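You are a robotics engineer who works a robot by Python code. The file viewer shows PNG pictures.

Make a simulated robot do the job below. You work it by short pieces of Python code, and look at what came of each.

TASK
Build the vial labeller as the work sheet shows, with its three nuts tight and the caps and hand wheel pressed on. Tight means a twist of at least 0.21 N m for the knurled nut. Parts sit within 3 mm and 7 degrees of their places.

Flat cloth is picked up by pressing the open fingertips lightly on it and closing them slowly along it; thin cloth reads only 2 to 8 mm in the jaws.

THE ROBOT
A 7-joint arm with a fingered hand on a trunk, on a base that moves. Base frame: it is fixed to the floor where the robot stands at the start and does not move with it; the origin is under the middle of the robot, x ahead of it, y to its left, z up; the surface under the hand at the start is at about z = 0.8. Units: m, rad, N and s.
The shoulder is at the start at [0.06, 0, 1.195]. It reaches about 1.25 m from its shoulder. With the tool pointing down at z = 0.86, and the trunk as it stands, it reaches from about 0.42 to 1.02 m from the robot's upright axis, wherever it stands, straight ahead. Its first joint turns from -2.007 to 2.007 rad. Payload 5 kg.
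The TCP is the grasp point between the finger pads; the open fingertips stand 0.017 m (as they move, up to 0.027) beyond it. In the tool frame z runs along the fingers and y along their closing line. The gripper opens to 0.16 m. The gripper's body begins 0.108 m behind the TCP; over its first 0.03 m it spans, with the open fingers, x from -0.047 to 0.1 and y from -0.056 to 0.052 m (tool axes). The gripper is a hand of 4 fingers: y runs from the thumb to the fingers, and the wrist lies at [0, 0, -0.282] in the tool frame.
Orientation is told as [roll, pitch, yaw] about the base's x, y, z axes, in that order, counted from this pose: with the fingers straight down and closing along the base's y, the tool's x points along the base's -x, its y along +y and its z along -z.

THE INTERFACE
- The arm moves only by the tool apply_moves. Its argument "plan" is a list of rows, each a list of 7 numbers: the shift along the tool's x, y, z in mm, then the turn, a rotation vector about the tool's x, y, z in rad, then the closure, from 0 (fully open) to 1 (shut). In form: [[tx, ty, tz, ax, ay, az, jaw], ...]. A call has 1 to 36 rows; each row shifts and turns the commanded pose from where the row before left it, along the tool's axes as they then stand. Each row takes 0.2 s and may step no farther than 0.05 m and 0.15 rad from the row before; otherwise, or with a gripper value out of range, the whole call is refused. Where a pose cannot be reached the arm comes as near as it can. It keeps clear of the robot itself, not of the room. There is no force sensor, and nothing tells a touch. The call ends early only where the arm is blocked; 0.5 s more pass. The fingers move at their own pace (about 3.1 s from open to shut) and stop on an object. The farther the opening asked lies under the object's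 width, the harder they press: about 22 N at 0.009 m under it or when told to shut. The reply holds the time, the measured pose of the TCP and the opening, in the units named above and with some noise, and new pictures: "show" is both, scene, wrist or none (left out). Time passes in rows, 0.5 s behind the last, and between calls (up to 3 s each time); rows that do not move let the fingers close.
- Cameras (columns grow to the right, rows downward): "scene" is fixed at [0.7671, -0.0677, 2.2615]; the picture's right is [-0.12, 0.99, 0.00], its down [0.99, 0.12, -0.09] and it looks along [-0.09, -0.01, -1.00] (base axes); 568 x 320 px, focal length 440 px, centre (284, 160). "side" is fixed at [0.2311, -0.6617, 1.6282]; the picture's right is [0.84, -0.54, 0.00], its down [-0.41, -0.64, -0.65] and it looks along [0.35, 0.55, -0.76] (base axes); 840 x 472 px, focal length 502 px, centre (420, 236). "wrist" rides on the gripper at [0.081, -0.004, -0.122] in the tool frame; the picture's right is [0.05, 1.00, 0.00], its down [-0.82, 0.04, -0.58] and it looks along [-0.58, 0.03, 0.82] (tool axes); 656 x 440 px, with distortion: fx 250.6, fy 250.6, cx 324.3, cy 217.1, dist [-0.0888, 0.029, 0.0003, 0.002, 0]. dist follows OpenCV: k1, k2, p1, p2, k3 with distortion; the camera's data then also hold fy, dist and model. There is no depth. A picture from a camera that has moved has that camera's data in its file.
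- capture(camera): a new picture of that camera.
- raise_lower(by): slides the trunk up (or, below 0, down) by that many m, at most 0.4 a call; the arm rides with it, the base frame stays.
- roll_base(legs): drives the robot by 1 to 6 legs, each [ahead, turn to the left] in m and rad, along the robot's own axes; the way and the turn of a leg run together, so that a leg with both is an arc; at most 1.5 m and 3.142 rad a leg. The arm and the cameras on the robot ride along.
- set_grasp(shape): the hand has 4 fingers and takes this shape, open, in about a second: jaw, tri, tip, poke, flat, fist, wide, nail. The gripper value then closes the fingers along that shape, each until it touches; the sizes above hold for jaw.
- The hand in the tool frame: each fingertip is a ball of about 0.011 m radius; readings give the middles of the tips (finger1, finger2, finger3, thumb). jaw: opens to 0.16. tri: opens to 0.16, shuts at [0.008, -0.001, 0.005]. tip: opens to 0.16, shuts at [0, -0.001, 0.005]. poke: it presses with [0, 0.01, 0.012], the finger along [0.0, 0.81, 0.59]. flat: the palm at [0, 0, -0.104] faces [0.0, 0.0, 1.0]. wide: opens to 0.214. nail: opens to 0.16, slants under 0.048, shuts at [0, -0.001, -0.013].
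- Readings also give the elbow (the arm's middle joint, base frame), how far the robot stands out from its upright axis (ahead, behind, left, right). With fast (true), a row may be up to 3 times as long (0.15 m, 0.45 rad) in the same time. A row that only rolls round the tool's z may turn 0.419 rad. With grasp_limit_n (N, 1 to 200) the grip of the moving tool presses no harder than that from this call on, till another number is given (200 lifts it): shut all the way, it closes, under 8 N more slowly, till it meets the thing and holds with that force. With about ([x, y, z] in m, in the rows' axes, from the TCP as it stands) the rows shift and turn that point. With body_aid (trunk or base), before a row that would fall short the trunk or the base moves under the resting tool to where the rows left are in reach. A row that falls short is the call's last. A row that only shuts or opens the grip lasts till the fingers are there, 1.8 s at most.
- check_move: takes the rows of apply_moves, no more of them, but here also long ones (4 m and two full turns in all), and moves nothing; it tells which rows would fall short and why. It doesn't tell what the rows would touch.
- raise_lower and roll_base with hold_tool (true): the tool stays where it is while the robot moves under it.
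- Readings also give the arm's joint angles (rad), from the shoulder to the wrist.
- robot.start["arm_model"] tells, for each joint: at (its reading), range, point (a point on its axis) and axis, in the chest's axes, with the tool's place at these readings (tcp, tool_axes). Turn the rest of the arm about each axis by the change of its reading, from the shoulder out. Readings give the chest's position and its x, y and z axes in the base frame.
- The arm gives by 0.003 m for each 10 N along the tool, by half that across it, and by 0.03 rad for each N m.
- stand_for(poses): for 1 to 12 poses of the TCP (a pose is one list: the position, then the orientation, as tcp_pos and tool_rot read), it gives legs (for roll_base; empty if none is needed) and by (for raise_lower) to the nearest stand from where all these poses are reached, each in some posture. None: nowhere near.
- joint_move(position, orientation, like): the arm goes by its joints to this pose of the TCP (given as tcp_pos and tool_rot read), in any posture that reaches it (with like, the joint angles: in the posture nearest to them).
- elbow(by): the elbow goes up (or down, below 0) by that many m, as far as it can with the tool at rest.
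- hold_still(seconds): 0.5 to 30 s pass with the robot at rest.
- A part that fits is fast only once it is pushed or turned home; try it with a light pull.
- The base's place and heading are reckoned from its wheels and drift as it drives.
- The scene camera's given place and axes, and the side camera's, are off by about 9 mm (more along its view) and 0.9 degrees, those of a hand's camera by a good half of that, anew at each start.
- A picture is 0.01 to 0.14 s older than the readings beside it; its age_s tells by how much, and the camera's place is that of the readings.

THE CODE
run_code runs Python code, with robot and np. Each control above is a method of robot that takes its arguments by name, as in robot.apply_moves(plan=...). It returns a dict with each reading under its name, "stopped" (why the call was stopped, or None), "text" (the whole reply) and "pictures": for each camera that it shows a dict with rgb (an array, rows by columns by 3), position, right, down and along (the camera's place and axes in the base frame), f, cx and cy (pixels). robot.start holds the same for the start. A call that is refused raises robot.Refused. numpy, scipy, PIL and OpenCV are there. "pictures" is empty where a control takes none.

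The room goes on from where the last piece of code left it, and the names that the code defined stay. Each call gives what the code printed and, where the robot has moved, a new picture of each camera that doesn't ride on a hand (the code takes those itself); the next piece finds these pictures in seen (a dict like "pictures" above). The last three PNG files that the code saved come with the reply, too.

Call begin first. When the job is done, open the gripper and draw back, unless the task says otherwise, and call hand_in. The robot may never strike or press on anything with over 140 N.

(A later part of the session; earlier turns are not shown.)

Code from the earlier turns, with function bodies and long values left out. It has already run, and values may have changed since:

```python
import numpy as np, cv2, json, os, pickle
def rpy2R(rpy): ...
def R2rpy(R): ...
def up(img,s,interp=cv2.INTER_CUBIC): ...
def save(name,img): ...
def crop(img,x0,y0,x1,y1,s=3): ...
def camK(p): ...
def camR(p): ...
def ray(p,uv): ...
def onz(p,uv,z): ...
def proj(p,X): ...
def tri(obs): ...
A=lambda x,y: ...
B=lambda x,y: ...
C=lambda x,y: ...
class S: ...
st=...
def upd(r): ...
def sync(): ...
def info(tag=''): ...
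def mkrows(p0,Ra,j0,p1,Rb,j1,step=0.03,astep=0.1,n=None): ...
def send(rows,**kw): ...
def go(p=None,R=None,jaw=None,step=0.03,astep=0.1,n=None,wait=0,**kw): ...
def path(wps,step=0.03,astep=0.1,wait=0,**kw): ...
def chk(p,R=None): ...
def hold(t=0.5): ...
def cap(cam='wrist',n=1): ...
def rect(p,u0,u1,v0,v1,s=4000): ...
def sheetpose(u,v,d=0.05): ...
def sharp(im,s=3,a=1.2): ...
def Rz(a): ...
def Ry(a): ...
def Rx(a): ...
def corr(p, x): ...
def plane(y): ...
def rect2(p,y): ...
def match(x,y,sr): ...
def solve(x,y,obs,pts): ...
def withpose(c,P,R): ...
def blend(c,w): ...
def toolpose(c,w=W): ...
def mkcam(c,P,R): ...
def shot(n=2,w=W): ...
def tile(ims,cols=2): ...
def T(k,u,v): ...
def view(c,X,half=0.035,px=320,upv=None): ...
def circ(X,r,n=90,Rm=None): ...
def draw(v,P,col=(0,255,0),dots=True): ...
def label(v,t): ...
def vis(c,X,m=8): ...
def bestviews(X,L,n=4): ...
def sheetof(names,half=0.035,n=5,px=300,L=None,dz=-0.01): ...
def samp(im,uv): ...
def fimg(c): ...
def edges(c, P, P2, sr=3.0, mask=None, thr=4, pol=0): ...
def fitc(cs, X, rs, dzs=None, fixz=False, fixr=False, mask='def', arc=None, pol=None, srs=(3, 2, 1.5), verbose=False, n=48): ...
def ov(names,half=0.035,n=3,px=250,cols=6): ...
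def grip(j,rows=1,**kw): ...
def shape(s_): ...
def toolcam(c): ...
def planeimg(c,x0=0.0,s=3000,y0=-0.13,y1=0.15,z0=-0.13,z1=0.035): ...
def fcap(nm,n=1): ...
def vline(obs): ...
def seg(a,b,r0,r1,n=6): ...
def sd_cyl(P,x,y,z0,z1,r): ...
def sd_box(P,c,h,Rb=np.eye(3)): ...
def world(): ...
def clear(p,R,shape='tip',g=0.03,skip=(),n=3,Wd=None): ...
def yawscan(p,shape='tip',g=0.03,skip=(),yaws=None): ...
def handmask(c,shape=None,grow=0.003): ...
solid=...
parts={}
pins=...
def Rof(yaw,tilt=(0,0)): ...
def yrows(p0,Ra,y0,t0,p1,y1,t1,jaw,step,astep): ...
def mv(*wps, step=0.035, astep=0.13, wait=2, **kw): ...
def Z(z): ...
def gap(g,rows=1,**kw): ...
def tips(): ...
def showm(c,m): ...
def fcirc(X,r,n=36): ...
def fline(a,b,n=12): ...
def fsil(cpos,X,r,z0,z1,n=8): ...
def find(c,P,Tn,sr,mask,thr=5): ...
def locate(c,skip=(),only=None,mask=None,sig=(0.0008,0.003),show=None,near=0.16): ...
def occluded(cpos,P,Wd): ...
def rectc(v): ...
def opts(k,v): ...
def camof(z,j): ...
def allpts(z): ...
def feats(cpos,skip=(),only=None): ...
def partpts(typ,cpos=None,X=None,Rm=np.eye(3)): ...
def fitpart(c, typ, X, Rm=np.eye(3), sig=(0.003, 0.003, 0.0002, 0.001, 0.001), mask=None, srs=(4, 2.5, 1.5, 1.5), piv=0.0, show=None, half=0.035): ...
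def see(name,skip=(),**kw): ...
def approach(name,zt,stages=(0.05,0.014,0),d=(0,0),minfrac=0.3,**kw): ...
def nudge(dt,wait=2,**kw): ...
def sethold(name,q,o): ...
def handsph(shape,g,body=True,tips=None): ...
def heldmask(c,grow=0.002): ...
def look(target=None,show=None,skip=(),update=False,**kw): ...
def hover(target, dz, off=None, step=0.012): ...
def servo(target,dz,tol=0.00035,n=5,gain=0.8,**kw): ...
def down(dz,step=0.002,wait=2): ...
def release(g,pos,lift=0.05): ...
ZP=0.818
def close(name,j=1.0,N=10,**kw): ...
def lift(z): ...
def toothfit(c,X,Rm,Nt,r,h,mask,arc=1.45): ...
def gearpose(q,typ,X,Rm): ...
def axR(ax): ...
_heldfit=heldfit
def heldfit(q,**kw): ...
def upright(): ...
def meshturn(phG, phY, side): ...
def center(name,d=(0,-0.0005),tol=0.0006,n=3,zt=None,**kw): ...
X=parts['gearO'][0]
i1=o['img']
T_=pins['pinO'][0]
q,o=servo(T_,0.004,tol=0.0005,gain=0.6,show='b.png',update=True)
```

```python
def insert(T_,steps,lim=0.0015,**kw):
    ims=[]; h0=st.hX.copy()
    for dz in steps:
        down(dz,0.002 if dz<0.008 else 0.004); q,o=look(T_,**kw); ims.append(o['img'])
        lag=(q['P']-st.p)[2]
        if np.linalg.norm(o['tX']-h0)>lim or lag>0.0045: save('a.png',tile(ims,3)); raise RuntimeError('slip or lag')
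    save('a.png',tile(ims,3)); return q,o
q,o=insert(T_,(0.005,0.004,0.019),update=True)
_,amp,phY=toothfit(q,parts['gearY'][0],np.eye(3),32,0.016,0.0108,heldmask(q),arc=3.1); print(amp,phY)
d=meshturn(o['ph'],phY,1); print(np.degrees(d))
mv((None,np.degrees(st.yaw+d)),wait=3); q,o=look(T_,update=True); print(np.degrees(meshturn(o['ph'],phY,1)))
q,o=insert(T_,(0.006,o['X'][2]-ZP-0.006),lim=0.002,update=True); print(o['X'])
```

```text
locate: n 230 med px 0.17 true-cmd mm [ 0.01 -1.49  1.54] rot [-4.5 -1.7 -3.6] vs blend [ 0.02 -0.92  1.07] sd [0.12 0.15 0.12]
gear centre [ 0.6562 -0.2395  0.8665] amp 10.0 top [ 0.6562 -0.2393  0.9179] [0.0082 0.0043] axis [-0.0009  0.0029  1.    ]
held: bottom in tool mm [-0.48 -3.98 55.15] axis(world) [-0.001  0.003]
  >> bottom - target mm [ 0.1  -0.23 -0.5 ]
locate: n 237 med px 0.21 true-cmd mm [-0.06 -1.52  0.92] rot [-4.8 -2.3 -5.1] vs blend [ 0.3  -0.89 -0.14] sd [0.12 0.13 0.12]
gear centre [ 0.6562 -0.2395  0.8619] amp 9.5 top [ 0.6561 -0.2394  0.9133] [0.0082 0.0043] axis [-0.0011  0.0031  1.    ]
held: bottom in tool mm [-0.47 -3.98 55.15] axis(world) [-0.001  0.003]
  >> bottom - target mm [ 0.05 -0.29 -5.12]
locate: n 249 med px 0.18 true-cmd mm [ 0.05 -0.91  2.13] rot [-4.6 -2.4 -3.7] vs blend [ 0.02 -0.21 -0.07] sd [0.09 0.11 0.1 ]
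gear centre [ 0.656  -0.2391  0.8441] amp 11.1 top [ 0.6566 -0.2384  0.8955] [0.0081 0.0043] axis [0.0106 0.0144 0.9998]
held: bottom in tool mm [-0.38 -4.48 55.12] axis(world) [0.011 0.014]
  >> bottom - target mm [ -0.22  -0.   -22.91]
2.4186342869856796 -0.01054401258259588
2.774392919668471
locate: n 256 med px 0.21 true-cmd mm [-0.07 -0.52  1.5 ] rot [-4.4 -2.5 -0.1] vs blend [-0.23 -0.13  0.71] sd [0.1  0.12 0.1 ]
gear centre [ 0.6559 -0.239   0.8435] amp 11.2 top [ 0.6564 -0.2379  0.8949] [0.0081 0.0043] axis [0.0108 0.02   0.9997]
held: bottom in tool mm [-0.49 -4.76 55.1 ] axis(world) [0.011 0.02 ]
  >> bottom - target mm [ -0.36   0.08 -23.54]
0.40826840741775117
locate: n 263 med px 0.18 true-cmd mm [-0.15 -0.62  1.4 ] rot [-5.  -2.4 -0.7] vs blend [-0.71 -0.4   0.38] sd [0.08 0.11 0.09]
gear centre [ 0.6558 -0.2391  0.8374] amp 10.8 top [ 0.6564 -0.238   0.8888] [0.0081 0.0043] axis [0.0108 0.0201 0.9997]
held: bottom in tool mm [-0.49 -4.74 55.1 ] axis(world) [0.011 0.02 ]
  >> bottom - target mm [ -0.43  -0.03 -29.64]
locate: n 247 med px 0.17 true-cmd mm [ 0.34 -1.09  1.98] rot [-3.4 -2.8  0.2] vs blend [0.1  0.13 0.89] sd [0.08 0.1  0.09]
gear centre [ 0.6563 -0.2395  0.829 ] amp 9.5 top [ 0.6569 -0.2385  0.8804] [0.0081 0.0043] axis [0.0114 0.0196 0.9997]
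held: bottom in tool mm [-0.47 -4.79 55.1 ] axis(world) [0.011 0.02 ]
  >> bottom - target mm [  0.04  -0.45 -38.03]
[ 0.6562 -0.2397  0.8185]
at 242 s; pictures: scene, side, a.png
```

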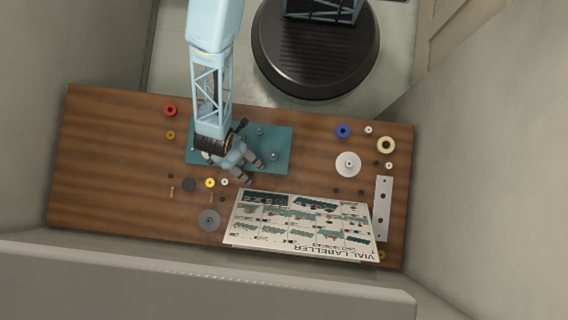

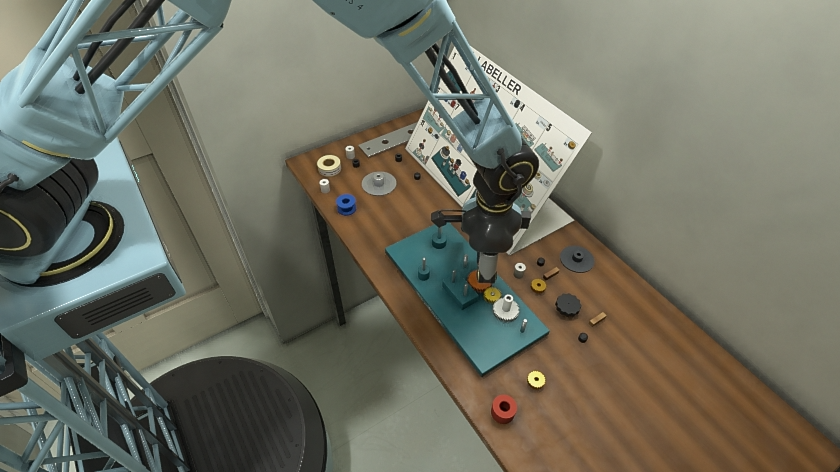

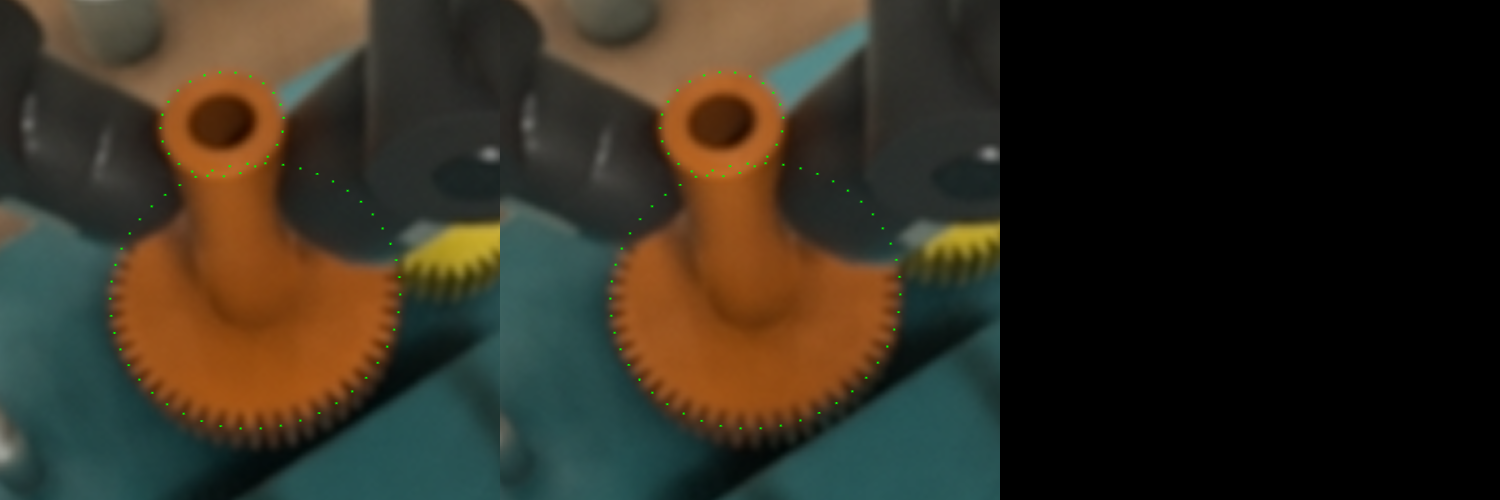

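```python
release(0.032,[*T_[:2],ZP],0.05); pinO=pins.pop('pinO')
mv(([0.64,-0.275,0.94],0,(0,0)),wait=3); c=shot(); q=locate(c,show='a.png')
for k in('gearO','gearY','gearW'):
    o=fitpart(q,k,parts[k][0],sig=(0.0002,0.0002,0.003,0.01,0.01)); print(k,o['X'],o['R'][:2,2],o['frac'])
save('b.png',view(q,[0.656,-0.279,0.835],0.08,900,upv=[1,0,0])['rgb'])
Y_=np.radians(np.r_[-270:91:15])
for k in('sp1','sp2'):
    print(k); yawscan(parts[k][0]+[0,0,0.0183],'tip',0.028,(k,'table'),Y_)
for pin in('stud1','stud2'):
    print(pin); yawscan(np.r_[pins[pin][0][:2],ZP+0.0183],'tip',0.028,(pin,'plate','table'),Y_)
```

```text
locate: n 424 med px 0.19 true-cmd mm [-0.4  -0.11  1.49] rot [-2.  -5.1 -3.4] vs blend [-0.03 -0.2   0.38] sd [0.14 0.19 0.12]
gearO [ 0.6561 -0.239   0.819 ] [-0.0024  0.001 ] 0.4966887417218543
gearY [ 0.656  -0.2796  0.8155] [ 0.0034 -0.0071] 0.4444444444444444
gearW [ 0.6558 -0.3194  0.8187] [ 0.0031 -0.0023] 0.625
sp1
-270 [(-12.9, 'rol1.0'), (-10.7, 'roll.0')] | -255 [(-4.9, 'roll.0'), (-3.4, 'rol1.0')] | -240 [(-10.4, 'rol1.0'), (1.7, 'blue.0')] | -225 [(-6.2, 'rol1.0'), (-4.1, 'blue.0')] | -210 [(-7.6, 'rol2.0'), (-2.3, 'blue.0')] | -195 [(-14.4, 'reel.1'), (-13.8, 'rol2.0')] | -180 [(-14.3, 'rol2.0'), (-7.9, 'reel.1')] | -165 [(-8.3, 'rol2.0'), (-3.1, 'reel.1')] | -150 [(-15.1, 'reel.1'), (-1.2, 'reel.0')] | -135 [(-6.3, 'sp2.0'), (-1.2, 'reel.0')] | -120 [(-4.4, 'sp2.0'), (-3.5, 'roll.0')] | -105 [(-5.9, 'bridge'), (-3.9, 'roll.0')] | -90 [(-8.8, 'sp2.0'), (-6.2, 'bridge')] | -75 [(-6.2, 'bridge'), (4.6, 'roll.0')] | -60 [(-6.2, 'bridge'), (9.2, 'rol2.0')] | -45 [(-6.2, 'bridge'), (1.0, 'wallL')] | -30 [(-12.6, 'wallL'), (-7.4, 'rol2.0')] | -15 [(-17.9, 'wallL'), (-13.0, 'rol2.0')] | 0 [(-14.4, 'wallL'), (-13.5, 'rol2.0')] | 15 [(-17.9, 'wallL'), (-8.4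, 'rol2.0')] | 30 [(-12.6, 'wallL'), (-1.3, 'roll.0')] | 45 [(-10.7, 'roll.0'), (1.0, 'wallL')] | 60 [(-10.2, 'roll.0'), (14.1, 'bridge')] | 75 [(-7.8, 'roll.0'), (7.8, 'bridge')] | 90 [(-12.9, 'rol1.0'), (-10.7, 'roll.0')] | 
sp2
-270 [(-8.8, 'sp1.0'), (-8.3, 'sheet')] | -255 [(-18.9, 'reel.1'), (-6.5, 'sheet')] | -240 [(-1.2, 'reel.0'), (0.2, 'sheet')] | -225 [(-18.4, 'reel.1'), (-1.2, 'reel.0')] | -210 [(-3.8, 'reel.1'), (-1.2, 'reel.0')] | -195 [(-3.6, 'cap1.0'), (-0.4, 'reel.0')] | -180 [(-5.9, 'sheet'), (-2.2, 'foot')] | -165 [(-15.0, 'sheet'), (-2.2, 'foot')] | -150 [(-16.2, 'sheet'), (-2.2, 'foot')] | -135 [(-17.1, 'sheet'), (-2.2, 'foot')] | -120 [(-15.8, 'sheet'), (-2.2, 'foot')] | -105 [(-16.4, 'sheet'), (-2.2, 'foot')] | -90 [(-15.9, 'sheet'), (-2.2, 'foot')] | -75 [(-15.6, 'sheet'), (-6.2, 'bridge')] | -60 [(-15.8, 'sheet'), (-6.2, 'bridge')] | -45 [(-11.2, 'sheet'), (-6.2, 'bridge')] | -30 [(-6.2, 'bridge'), (6.4, 'sheet')] | -15 [(-6.2, 'bridge'), (14.4, 'foot')] | 0 [(-6.2, 'bridge'), (19.9, 'foot')] | 15 [(-6.2, 'bridge'), (13.5, 'foot')] | 30 [(-7.7, 'rol2.0'), (-6.2, 'bridge')] | 45 [(-6.3, 'sp1.0'), (-6.2, 'bridge')] | 60 [(-8.2, 'rol2.0'), (-5.3, 'bridge')] | 75 [(-6.5, 'sheet'), (-1.9, 'rol2.0')] | 90 [(-8.8, 'sp1.0'), (-8.3, 'sheet')] | 
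stud1
-270 [(-14.4, 'ped2'), (-10.0, 'pinA')] | -255 [(-3.2, 'block'), (-2.9, 'ped2')] | -240 [(-15.0, 'block'), (-11.7, 'pinC')] | -225 [(-9.4, 'block'), (1.2, 'gearO.0')] | -210 [(-9.5, 'block'), (-6.7, 'gearY.0')] | -195 [(-16.8, 'gearW.1'), (-11.8, 'block')] | -180 [(-19.4, 'gearO.1'), (-8.9, 'gearO.0')] | -165 [(-15.8, 'gearW.1'), (-8.7, 'gearY.0')] | -150 [(-6.2, 'gearY.0'), (-4.1, 'gearO.0')] | -135 [(-0.2, 'rol3.0'), (1.4, 'gearO.0')] | -120 [(0.3, 'sheet'), (1.4, 'rol3.0')] | -105 [(-12.1, 'sheet'), (-3.8, 'rol3.0')] | -90 [(-9.1, 'sheet'), (4.0, 'block')] | -75 [(-12.1, 'sheet'), (-3.1, 'block')] | -60 [(-7.6, 'sheet'), (-7.2, 'pinB')] | -45 [(-1.9, 'block'), (-0.1, 'pinB')] | -30 [(-5.6, 'gearO.0'), (1.6, 'post')] | -15 [(-15.2, 'post'), (-10.4, 'gearO.1')] | 0 [(-19.0, 'gearO.1'), (-8.2, 'gearO.0')] | 15 [(-10.1, 'gearO.1'), (-8.2, 'gearO.0')] | 30 [(-14.8, 'post'), (-8.1, 'ped1')] | 45 [(-7.6, 'ped2'), (-3.0, 'pinA')] | 60 [(-12.0, 'ped2'), (-5.2, 'pinA')] | 75 [(3.9, 'ped2'), (12.0, 'block')] | 90 [(-14.4, 'ped2'), (-10.0, 'pinA')] | 
stud2
-270 [(19.7, 'gearW.0'), (36.7, 'gearW.1')] | -255 [(13.6, 'gearW.0'), (16.9, 'red.0')] | -240 [(6.9, 'gearW.0'), (10.1, 'nut1.0')] | -225 [(0.2, 'gearW.0'), (5.3, 'nut1.0')] | -210 [(-5.5, 'gearW.0'), (2.4, 'gearW.1')] | -195 [(-8.2, 'gearW.0'), (-7.6, 'gearW.1')] | -180 [(-12.9, 'gearW.1'), (-8.2, 'gearW.0')] | -165 [(-8.2, 'gearW.0'), (-7.5, 'gearW.1')] | -150 [(-5.5, 'gearW.0'), (2.5, 'gearW.1')] | -135 [(0.2, 'gearW.0'), (12.2, 'cap3.0')] | -120 [(-1.2, 'wheel.0'), (6.9, 'gearW.0')] | -105 [(-1.2, 'wheel.0'), (9.4, 'cap3.0')] | -90 [(1.8, 'wheel.0'), (14.1, 'nut2.0')] | -75 [(-1.2, 'wheel.0'), (6.1, 'nut2.0')] | -60 [(0.5, 'wheel.0'), (7.5, 'gearW.0')] | -45 [(1.4, 'gearW.0'), (7.0, 'nut2.0')] | -30 [(-6.7, 'gearY.0'),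 (-4.0, 'gearW.0')] | -15 [(-16.7, 'gearO.1'), (-8.7, 'gearY.0')] | 0 [(-14.7, 'gearW.1'), (-10.4, 'block')] | 15 [(-15.9, 'gearO.1'), (-8.7, 'block')] | 30 [(-8.7, 'block'), (-6.2, 'gearY.0')] | 45 [(-10.1, 'block'), (-3.6, 'pinC')] | 60 [(7.6, 'gearW.0'), (9.1, 'block')] | 75 [(13.8, 'gearW.0'), (30.7, 'gearW.1')] | 90 [(19.7, 'gearW.0'), (36.7, 'gearW.1')] |
at 247 s; pictures: scene, side, a.png, b.png
```

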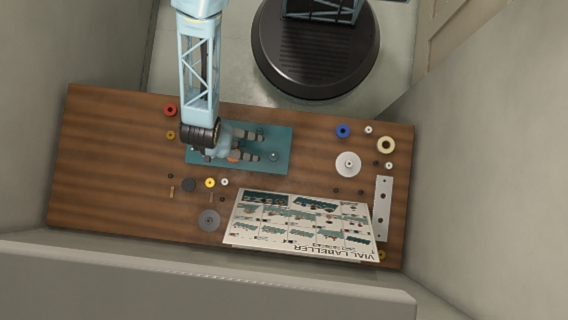

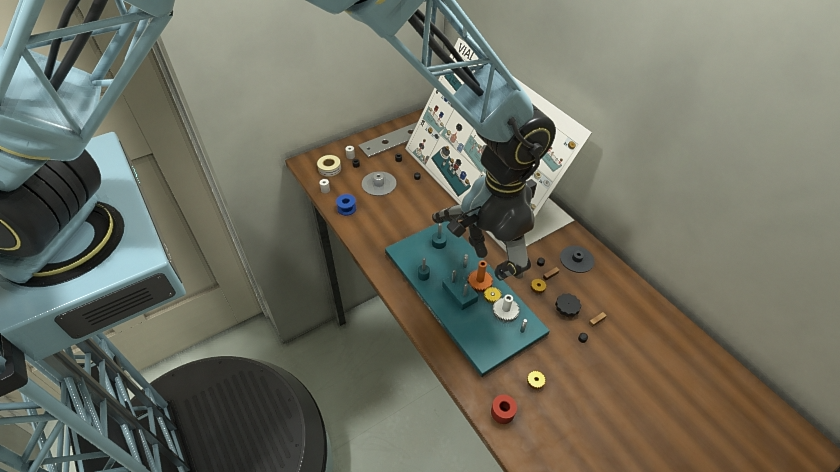

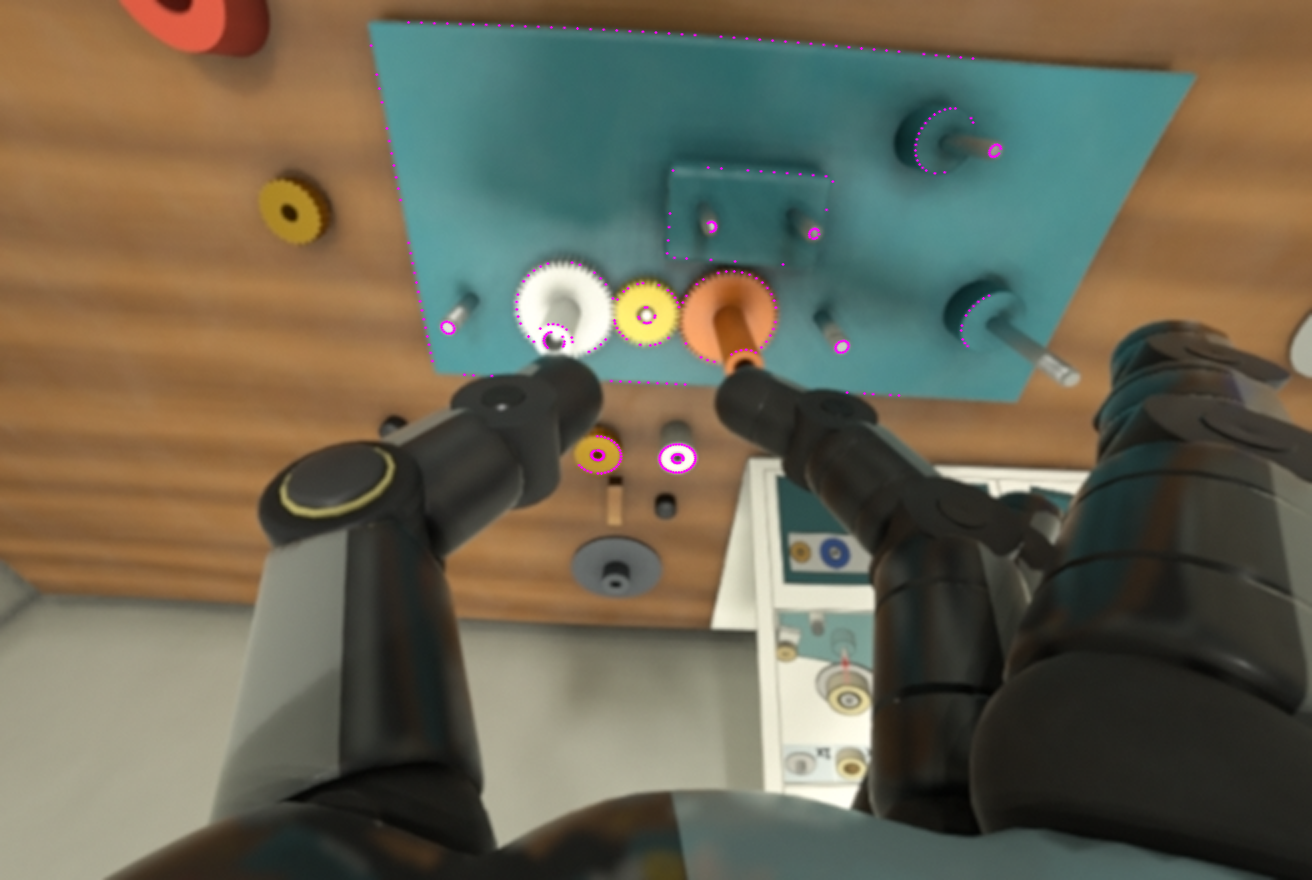

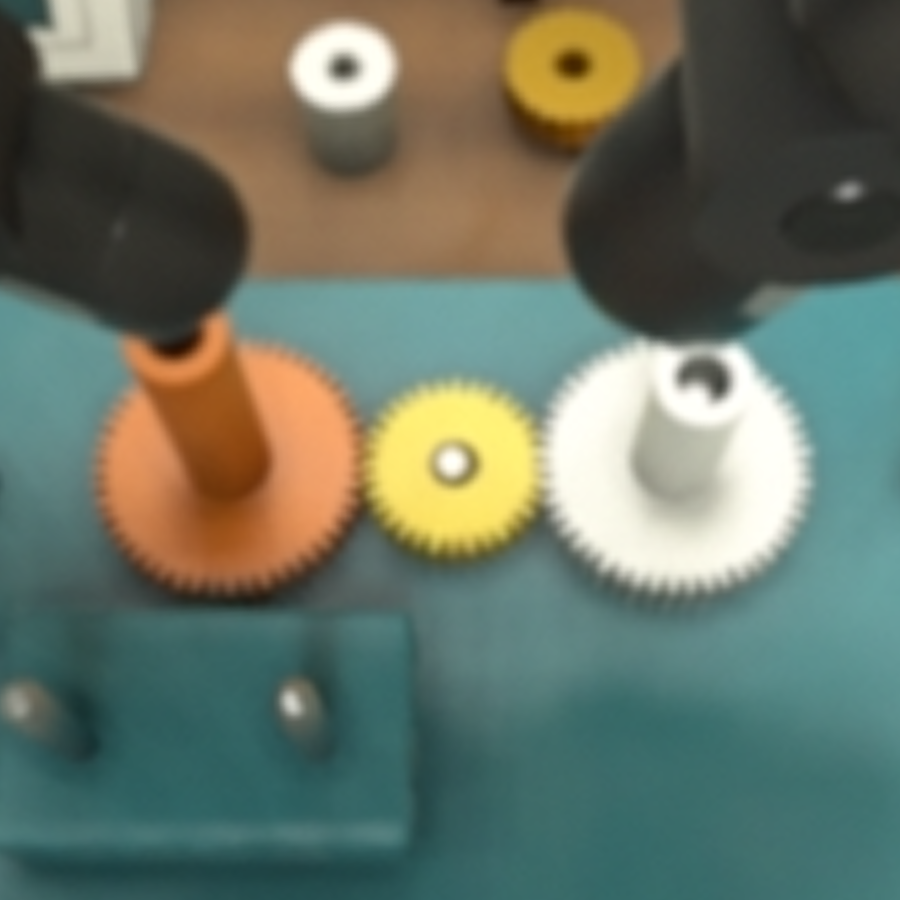

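```python
_hs2=handsph
def handsph(shape,g,body=True,tips=None):
    H=_hs2(shape,g,body,tips)
    if shape=='jaw' and tips is None:
        H=np.vstack([H]+[seg([x,g/2+0.01,0.006],[x,g/2-0.022,0.003],.011,.011,5) for x in(0.03,-0.03)])
    return H
def best(p,skip,g,shapes=('tip','jaw'),tilts=((-0.05,0),),yaws=np.r_[-270:91:5],n=5,Wd=None):
    Wd=Wd or world()
    for s_ in shapes:
        o=[]
        for t in tilts:
            for yw in yaws:
                c_=clear(p,Rof(np.radians(yw),t),s_,g,skip,2,Wd); o.append((c_[0][0],int(yw),t,c_))
        o.sort(key=lambda a:-a[0]); print(s_,[(a[1],a[2],a[3]) for a in o[:n]])
for k in('sp1','sp2'):
    print(k); best(parts[k][0]+[0,0,0.0185],(k,'table'),0.028)
for pin in('stud1','stud2'):
    print(pin); best(np.r_[pins[pin][0][:2],ZP+0.0205],(pin,'plate','table'),0.028)
```

```text
sp1
tip [(-250, (-0.05, 0), [(0.8, 'roll.0'), (2.9, 'bridge')]), (-245, (-0.05, 0), [(-0.5, 'rol1.0'), (3.8, 'bridge')]), (-85, (-0.05, 0), [(-1.3, 'bridge'), (-1.0, 'sp2.0')]), (-80, (-0.05, 0), [(-1.3, 'bridge'), (2.0, 'roll.0')]), (-75, (-0.05, 0), [(-1.3, 'bridge'), (4.1, 'roll.0')])]
jaw [(-150, (-0.05, 0), [(-1.5, 'bridge'), (-0.9, 'rol2.0')]), (-145, (-0.05, 0), [(-2.8, 'bridge'), (-0.4, 'rol2.0')]), (-140, (-0.05, 0), [(-3.0, 'bridge'), (-3.0, 'rol2.0')]), (-155, (-0.05, 0), [(-3.7, 'rol2.0'), (-0.6, 'bridge')]), (-215, (-0.05, 0), [(-5.5, 'rol2.0'), (-4.8, 'roll.0')])]
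sp2
tip [(-205, (-0.05, 0), [(3.7, 'reel.0'), (3.9, 'cap1.0')]), (-185, (-0.05, 0), [(3.0, 'cap1.0'), (3.7, 'sheet')]), (-200, (-0.05, 0), [(-0.6, 'cap1.0'), (3.7, 'reel.0')]), (-190, (-0.05, 0), [(-1.1, 'cap1.0'), (4.3, 'sheet')]), (-35, (-0.05, 0), [(-1.3, 'bridge'), (0.4, 'sheet')])]
jaw [(-235, (-0.05, 0), [(0.6, 'foot'), (0.9, 'sheet')]), (-230, (-0.05, 0), [(-0.4, 'sheet'), (1.1, 'foot')]), (50, (-0.05, 0), [(-1.6, 'bridge'), (-0.4, 'sheet')]), (-225, (-0.05, 0), [(-1.7, 'sheet'), (0.6, 'foot')]), (45, (-0.05, 0), [(-1.7, 'sheet'), (-1.4, 'bridge')])]
stud1
tip [(-125, (-0.05, 0), [(6.1, 'gearO.0'), (11.5, 'sheet')]), (75, (-0.05, 0), [(4.4, 'ped2'), (12.7, 'block')]), (-130, (-0.05, 0), [(4.1, 'gearO.0'), (11.0, 'rol3.0')]), (-120, (-0.05, 0), [(3.7, 'sheet'), (7.0, 'rol3.0')]), (-135, (-0.05, 0), [(2.2, 'gearO.0'), (5.6, 'rol3.0')])]
jaw [(-40, (-0.05, 0), [(-2.3, 'gearO.0'), (-0.0, 'block')]), (-35, (-0.05, 0), [(-3.4, 'gearO.0'), (1.9, 'block')]), (-45, (-0.05, 0), [(-3.7, 'gearO.0'), (-1.8, 'block')]), (-75, (-0.05, 0), [(-4.7, 'gearO.0'), (-2.9, 'block')]), (35, (-0.05, 0), [(-4.7, 'block'), (-3.3, 'gearO.0')])]
stud2
tip [(-270, (-0.05, 0), [(20.0, 'gearW.0'), (36.6, 'gearW.1')]), (90, (-0.05, 0), [(20.0, 'gearW.0'), (36.6, 'gearW.1')]), (85, (-0.05, 0), [(18.3, 'gearW.0'), (34.8, 'gearW.1')]), (-265, (-0.05, 0), [(17.9, 'gearW.0'), (33.4, 'red.0')]), (80, (-0.05, 0), [(16.3, 'gearW.0'), (32.8, 'gearW.1')])]
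jaw [(-220, (-0.05, 0), [(-2.3, 'gearW.0'), (9.6, 'gearW.1')]), (-140, (-0.05, 0), [(-2.3, 'gearW.0'), (9.7, 'gearW.1')]), (-145, (-0.05, 0), [(-3.2, 'gearW.0'), (6.1, 'gearW.1')]), (-215, (-0.05, 0), [(-3.3, 'gearW.0'), (6.0, 'gearW.1')]), (-225, (-0.05, 0), [(-3.7, 'gearW.0'), (9.2, 'gearW.1')])]
at 247 s; pictures: none, as the robot has not moved
```

```python
X=parts['sp2'][0]
print(clear(X+[0,0,0.019],Rof(np.radians(-5),(-0.06,0)),'tip',0.028,('sp2','table'),5))
gap(0.028)
mv(Z(0.96),([0.66,X[1],0.96],-5,(-0.06,0)),([X[0],X[1],0.89],)); print(st.r['elbow'],st.r['joint angles'])
q,o=approach('sp2',0.8195,stages=(0.045,0.016,0))
q,o=center('sp2',zt=0.8193)
```

```text
[(0.1, 'bridge'), (19.1, 'foot'), (19.4, 'sheet'), (24.0, 'wallL'), (29.9, 'cap1.0')]
[0.451, 0.0011, 1.5033] [0.038, 0.824, 0.401, 1.73, -0.391, 0.651, -0.925]
locate: n 95 med px 0.32 true-cmd mm [ 1.31 -0.11  1.78] rot [ 0.8  3.5 -2.9] vs blend [0.7  0.23 0.78] sd [0.14 0.19 0.29]
sp2 seen at [0.727  0.1889 0.8   ] moved mm [0.18 0.02] med 0.13 n 103/110 frac 0.91
  part in tool frame mm [ 0.9  -3.98 66.17]
locate: n 77 med px 0.24 true-cmd mm [ 1.   -0.09  1.24] rot [ 1.5  3.2 -4.4] vs blend [0.44 0.17 0.21] sd [0.07 0.13 0.25]
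sp2 seen at [0.727  0.1887 0.8   ] moved mm [ 0.18 -0.16] med 0.22 n 97/110 frac 0.81
  part in tool frame mm [-0.44 -2.31 34.92]
locate: n 64 med px 0.22 true-cmd mm [ 1.3  -0.48  1.78] rot [-3.4  1.4 -5.9] vs blend [ 0.34 -0.14  0.44] sd [0.06 0.11 0.25]
sp2 seen at [0.7269 0.1888 0.7999] moved mm [ 0.09 -0.08] med 0.19 n 93/110 frac 0.75
  part in tool frame mm [ 0.41 -0.7  20.12]
locate: n 60 med px 0.20 true-cmd mm [ 1.45 -0.48  1.61] rot [-1.2  2.9 -4.2] vs blend [ 0.49 -0.14  0.27] sd [0.06 0.12 0.25]
sp2 seen at [0.727  0.1888 0.7999] moved mm [ 0.04 -0.  ] med 0.20 n 85/110 frac 0.66
  part off the pinch (tool mm) [0.52 0.6  0.6 ] tcp z 0.8199
at 256 s; pictures: scene, side, a.png, b.png
```

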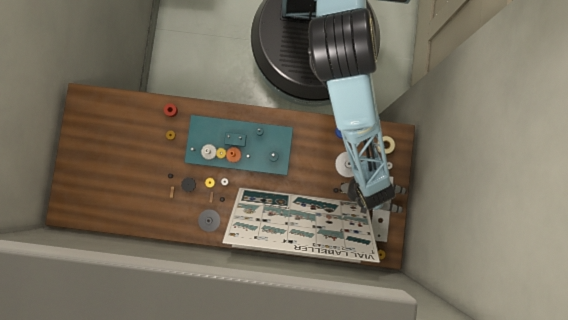

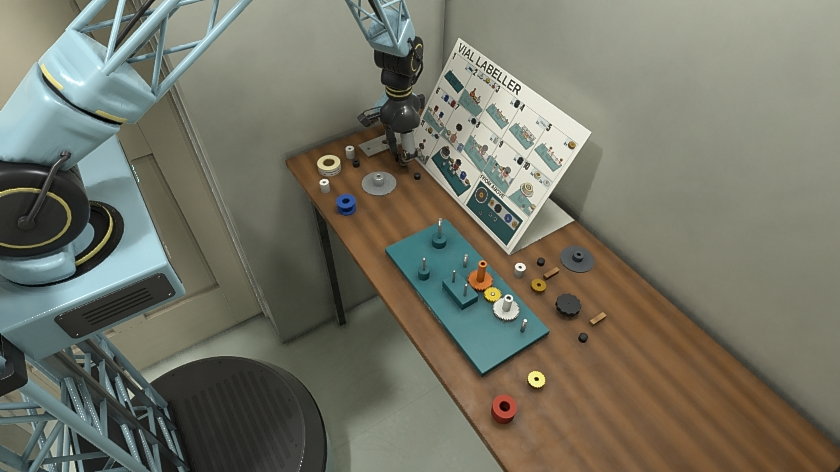

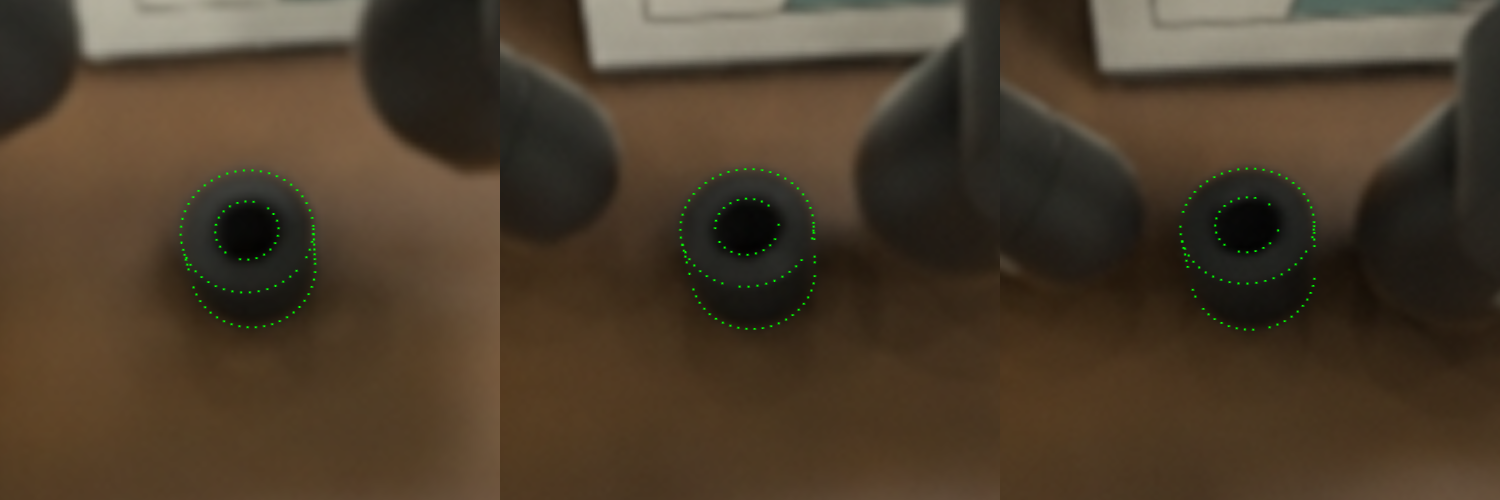

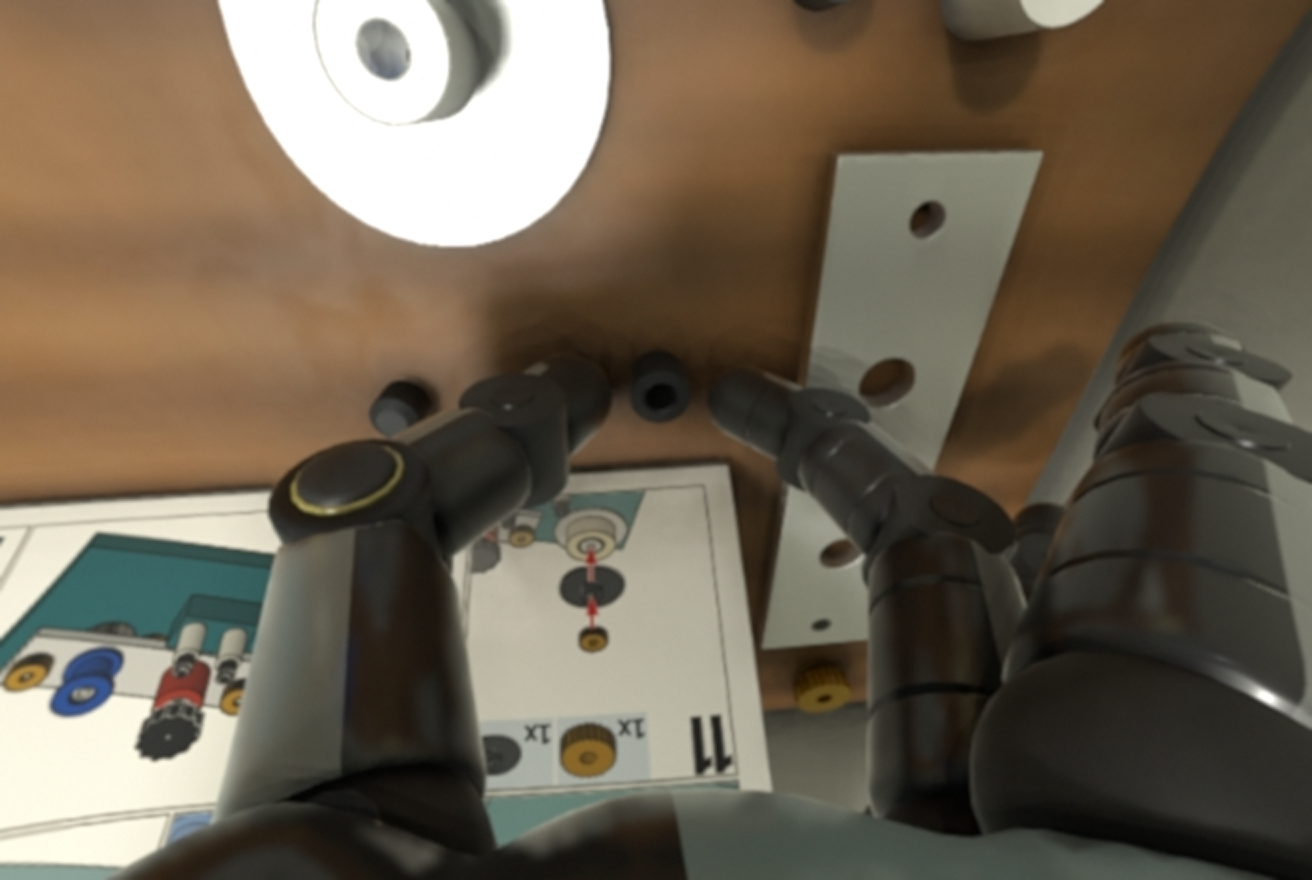

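```python
nudge([0.3,0,0.9],2)
q,o=close('sp2',N=6); i1=o['img']; print(q['P'])
q,o=lift(0.87); save('a.png',tile([i1,o['img']],2))
```

```text
gap 0.014 [[29.7, 101.9, 1.5], [-0.6, 16.1, 5.8], [-30.5, 102.2, 1.4], [-0.3, -20.5, 4.3]]
locate: n 63 med px 0.20 true-cmd mm [ 1.18 -0.99  2.11] rot [-3.5  1.9 -3.1] vs blend [ 0.21 -0.4   0.37] sd [0.05 0.11 0.24]
sp2 seen at [0.7268 0.1878 0.8   ] moved mm [-0.16 -1.05] med 0.21 n 58/110 frac 0.41
  part in tool [ 0.09 -1.26 19.45]
[0.7269 0.1879 0.8195]
gap 0.0134 [[30.5, 94.6, 4.4], [-0.6, 16.1, 5.8], [-29.9, 93.7, 3.9], [-0.3, -20.5, 4.3]]
locate: n 116 med px 0.27 true-cmd mm [ 0.51 -0.21  0.58] rot [ 1.   1.7 -3.5] vs blend [0.32 0.41 0.13] sd [0.15 0.2  0.27]
held: bottom in tool mm [-0.45 -0.94 19.84] axis(world) [-0.02  -0.018] sd [ 0.26  0.16  0.37 14.17 14.87] med 0.46 frac 0.36
at 260 s; pictures: scene, side, a.png
```

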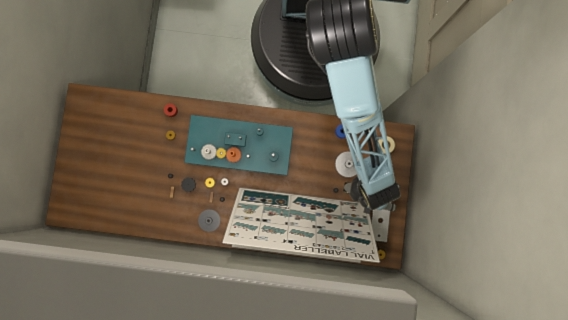

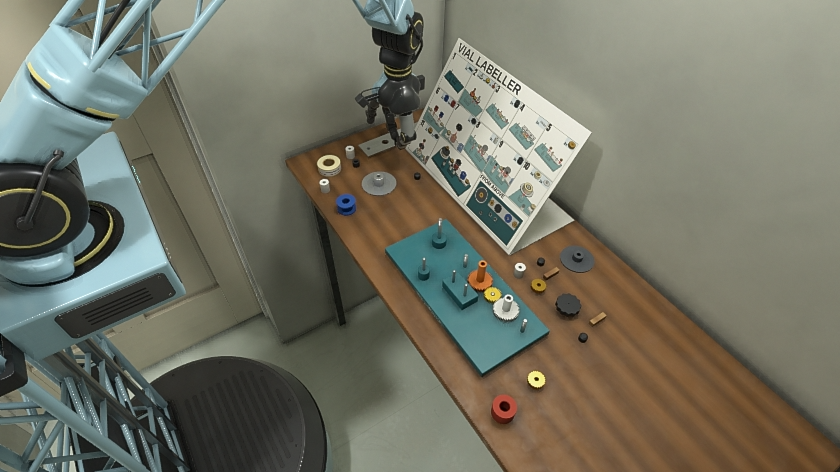

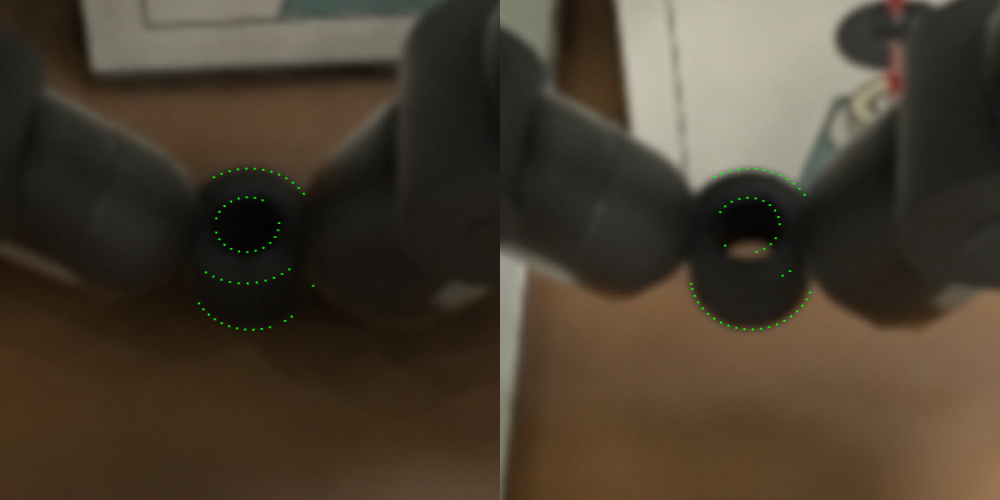

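```python
def boost(im,hi=90): return (255*np.clip(im/float(hi),0,1)**0.8).astype(np.uint8)
def zoomheld(q,half=0.02,px=600,hi=90):
    v=view(q,q['P']+q['R']@(st.hX-[0,0,0.007]),half,px,upv=-q['R'][:,2]); v['rgb']=boost(v['rgb'],hi); return v
q0=[s_ for s_ in st.shots if s_['cam']=='wrist'][-2]
T_=pins['stud2'][0]
mv(([0.70,0.17,0.96],),([0.64,-0.1,0.97],-110),([T_[0],T_[1],0.95],-265),step=0.03); print(st.r['elbow'],st.r['joint angles'])
hover(T_,0.03); c=shot(6); q=locate(c,mask=heldmask(c)); o=heldfit(q)
save('a.png',tile([zoomheld(q0),zoomheld(q),o['img']],3))
```

```text
[0.4577, -0.0493, 1.4931] [0.058, 0.864, -0.721, 1.655, 0.632, 0.922, 2.037]
locate: n 369 med px 0.25 true-cmd mm [-0.65 -1.41  1.15] rot [ 0.2 -4.3 -5.3] vs blend [-0.2  -0.54  0.57] sd [0.14 0.16 0.12]
held: bottom in tool mm [-0.01 -1.59 19.64] axis(world) [-0.035 -0.02 ] sd [ 0.15  0.22  0.38 11.79 14.26] med 0.28 frac 0.33
at 271 s; pictures: scene, side, a.png
```

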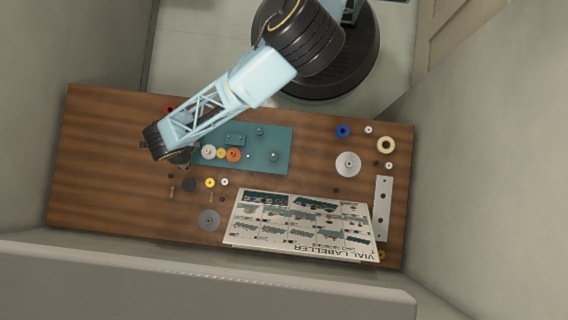

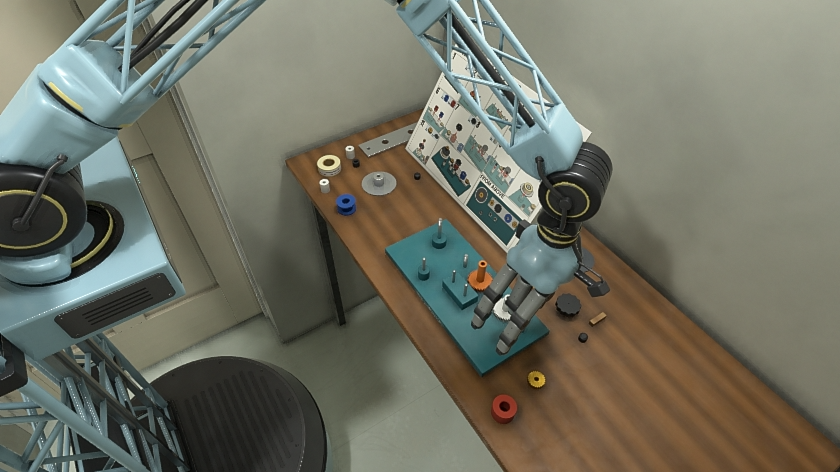

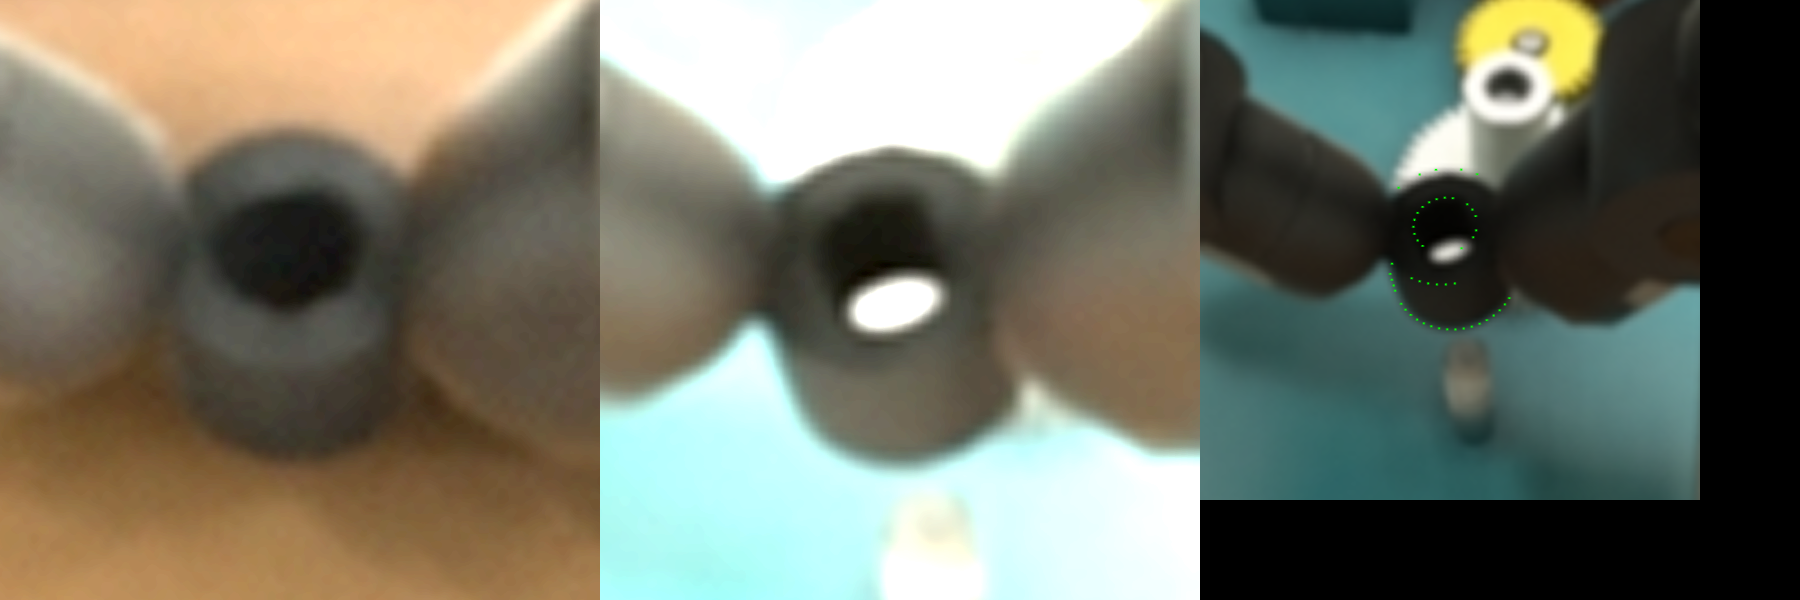

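```python
LIN=[False]
def find(c,P,Tn,sr,mask,thr=5):
    Y=(P-c['position'])@camR(c); good=(Y[:,2]>0.02)&(np.hypot(Y[:,0],Y[:,1])<1.7*Y[:,2])
    uv=proj(c,P); tg=proj(c,P+1e-4*Tn)-uv; n=np.c_[tg[:,1],-tg[:,0]]; n/=np.linalg.norm(n,axis=1,keepdims=True)+1e-12
    uv=np.where(good[:,None],uv,0)
    s=np.arange(-sr-1,sr+1.01,0.25); Q=uv[:,None]+s[None,:,None]*n[:,None]
    I=samp(fimg(c),Q); g0=np.linalg.norm(I[:,4:]-I[:,:-4],axis=2); g=g0; s2=s[2:-2]
    if LIN[0]:
        if 'fl2' not in c: c['fl2']=cv2.GaussianBlur((c['rgb'].astype(np.float32)/255)**2.2*255,(0,0),0.6)
        I=samp(c['fl2'],Q); g=np.linalg.norm(I[:,4:]-I[:,:-4],axis=2)
    k=(g*np.exp(-0.5*(s2/(1.5*sr))**2)).argmax(1); k=np.clip(k,2,len(s2)-3); i=np.arange(len(k))
    a,b,d=g[i,k-2],g[i,k],g[i,k+2]; den=a-2*b+d
    off=np.where(den<-1e-9,0.5*(a-d)/np.minimum(den,-1e-9),0)*0.5
    h,w=c['rgb'].shape[:2]
    ok=good&(g0[i,k]>thr)&(b>=a)&(b>=d)&(uv[:,0]>4)&(uv[:,0]<w-5)&(uv[:,1]>4)&(uv[:,1]<h-5)
    if mask is not None: ok&=mask[np.clip(uv[:,1].astype(int),0,h-1),np.clip(uv[:,0].astype(int),0,w-1)]==0
    return uv+(s2[k]+np.clip(off,-.5,.5))[:,None]*n,n,ok
def showfit(q,o,typ,half=0.018,px=600,hi=120):
    v=view(q,o['X']+o['R']@[0,0,solid[typ][-1][2]/2],half,px,upv=-q['R'][:,2]); v['rgb']=boost(v['rgb'],hi)
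    P,_=partpts(typ,q['position'],o['X'],o['R']); draw(v,o['X']+P@o['R'].T,(255,0,0)); return v['rgb']
ims=[]
for lin in(False,True):
    LIN[0]=lin
    for qq in(q0,q):
        o=heldfit(qq,sig=(0.001,0.001,0.0005,0.12,0.12),mask=handmask(qq,grow=-0.001)); ims.append(showfit(qq,o,'sp',px=500)); print(o['tR'][:,2])
LIN[0]=False
save('a.png',tile(ims,2))
```

```text
held: bottom in tool mm [-0.22 -0.62 19.7 ] axis(world) [-0.022 -0.06 ] sd [ 0.26  0.13  0.42 21.24 13.54] med 0.20 frac 0.50
[ 0.0157 -0.005  -0.9999]
held: bottom in tool mm [-0.54 -1.75 19.95] axis(world) [-0.038 -0.118] sd [ 0.14  0.28  0.43 15.04 15.16] med 0.19 frac 0.53
[ 0.1143  0.1022 -0.9882]
held: bottom in tool mm [ 0.07 -0.46 19.28] axis(world) [-0.01 -0.08] sd [ 0.26  0.14  0.42 20.48 14.23] med 0.20 frac 0.44
[ 0.0025 -0.0241 -0.9997]
held: bottom in tool mm [ 0.11 -1.65 19.45] axis(world) [-0.036 -0.07 ] sd [ 0.13  0.27  0.42 14.78 14.04] med 0.15 frac 0.54
[ 0.0667  0.0974 -0.993 ]
at 271 s; pictures: a.png
```

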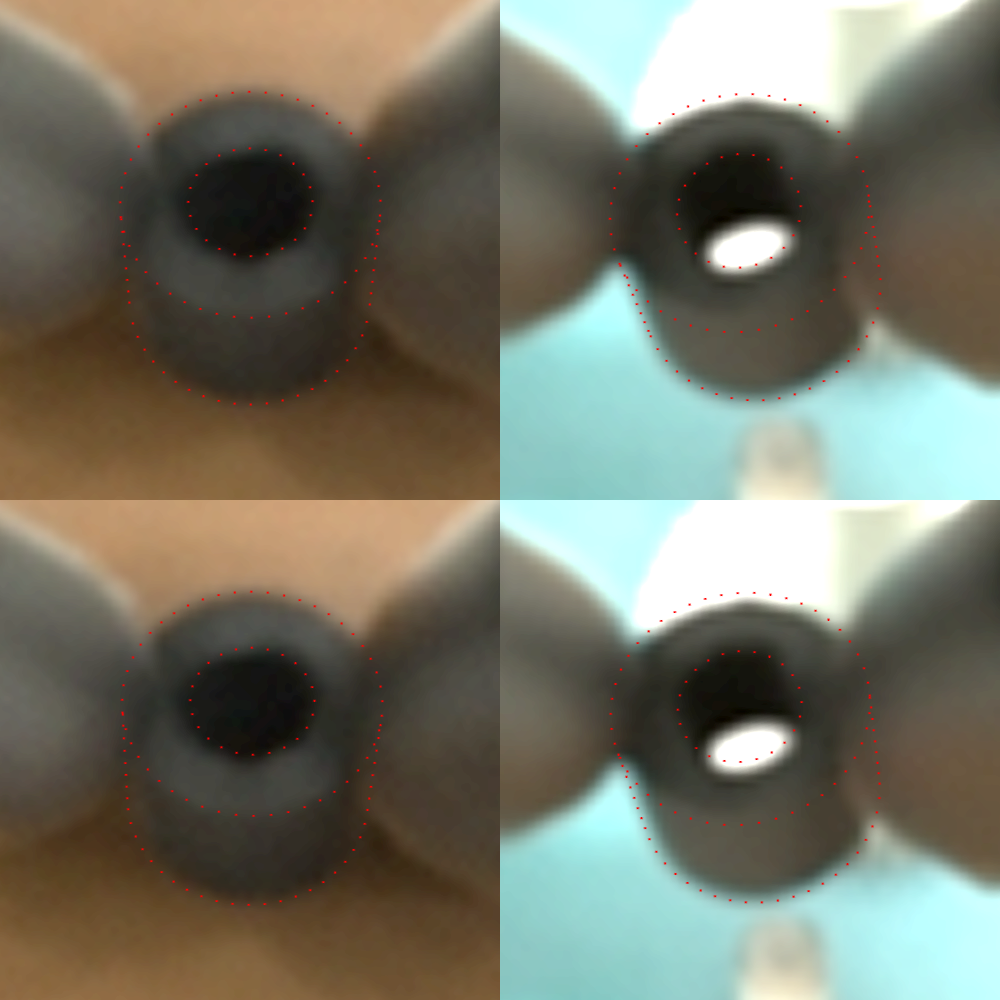

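```python
def heldfit(q,**kw):
    LIN[0]=st.htyp in('sp','cap')
    try:
        kw.setdefault('sig',(0.001,0.001,0.0004,0.04,0.04)); kw.setdefault('mask',handmask(q,grow=-0.0005))
        o=_heldfit(q,**kw)
    finally: LIN[0]=False
    o['img']=showfit(q,o,st.htyp,half=solid[st.htyp][0][0]*1.3+0.008,px=500,hi=130 if st.htyp in('sp','cap','wheel','disc') else 255)
    return o
st.hX=o['tX']; st.hR=o['tR']; print(upright())
mv((None,None,(-0.1,0.05)),wait=0); hover(T_,0.008,q['P']-q['cmd'][0]); q,o=servo(T_,0.004,tol=0.0004,gain=0.6,show='b.png',update=True); save('c.png',o['img'])
```

```text
[-0.0974  0.0667]
locate: n 354 med px 0.28 true-cmd mm [-1.2  -1.17  0.62] rot [-3.2 -3.6 -4.9] vs blend [-0.72 -0.35 -0.2 ] sd [0.11 0.13 0.13]
held: bottom in tool mm [ 0.34 -2.03 19.54] axis(world) [-0.055  0.042] sd [ 0.16  0.21  0.36 14.18 16.37] med 0.27 frac 0.49
  >> bottom - target mm [-0.1  -0.03  7.35]
locate: n 341 med px 0.31 true-cmd mm [-1.13 -1.32  1.37] rot [-3.  -3.6 -5.4] vs blend [-0.21 -0.69  0.14] sd [0.11 0.13 0.13]
held: bottom in tool mm [ 0.33 -2.11 19.65] axis(world) [-0.07  0.06] sd [ 0.15  0.2   0.36 12.99 17.  ] med 0.24 frac 0.48
  >> bottom - target mm [ 0.1  -0.15  5.98]
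locate: n 354 med px 0.28 true-cmd mm [-1.18 -0.37  1.46] rot [-3.5 -4.2 -5.1] vs blend [-0.61 -0.77  0.57] sd [0.1  0.12 0.12]
held: bottom in tool mm [ 0.29 -2.16 19.76] axis(world) [-0.079  0.063] sd [ 0.15  0.2   0.36 12.6  16.42] med 0.23 frac 0.47
  >> bottom - target mm [0.03 0.92 4.76]
locate: n 343 med px 0.27 true-cmd mm [-0.94 -0.82  1.69] rot [-3.2 -3.8 -5. ] vs blend [-0.03 -0.5   0.82] sd [0.11 0.12 0.13]
held: bottom in tool mm [ 0.24 -2.19 19.87] axis(world) [-0.085  0.066] sd [ 0.17  0.2   0.36 13.24 17.48] med 0.26 frac 0.46
  >> bottom - target mm [ 0.27 -0.03  4.42]
at 276 s; pictures: scene, side, b.png, c.png
```

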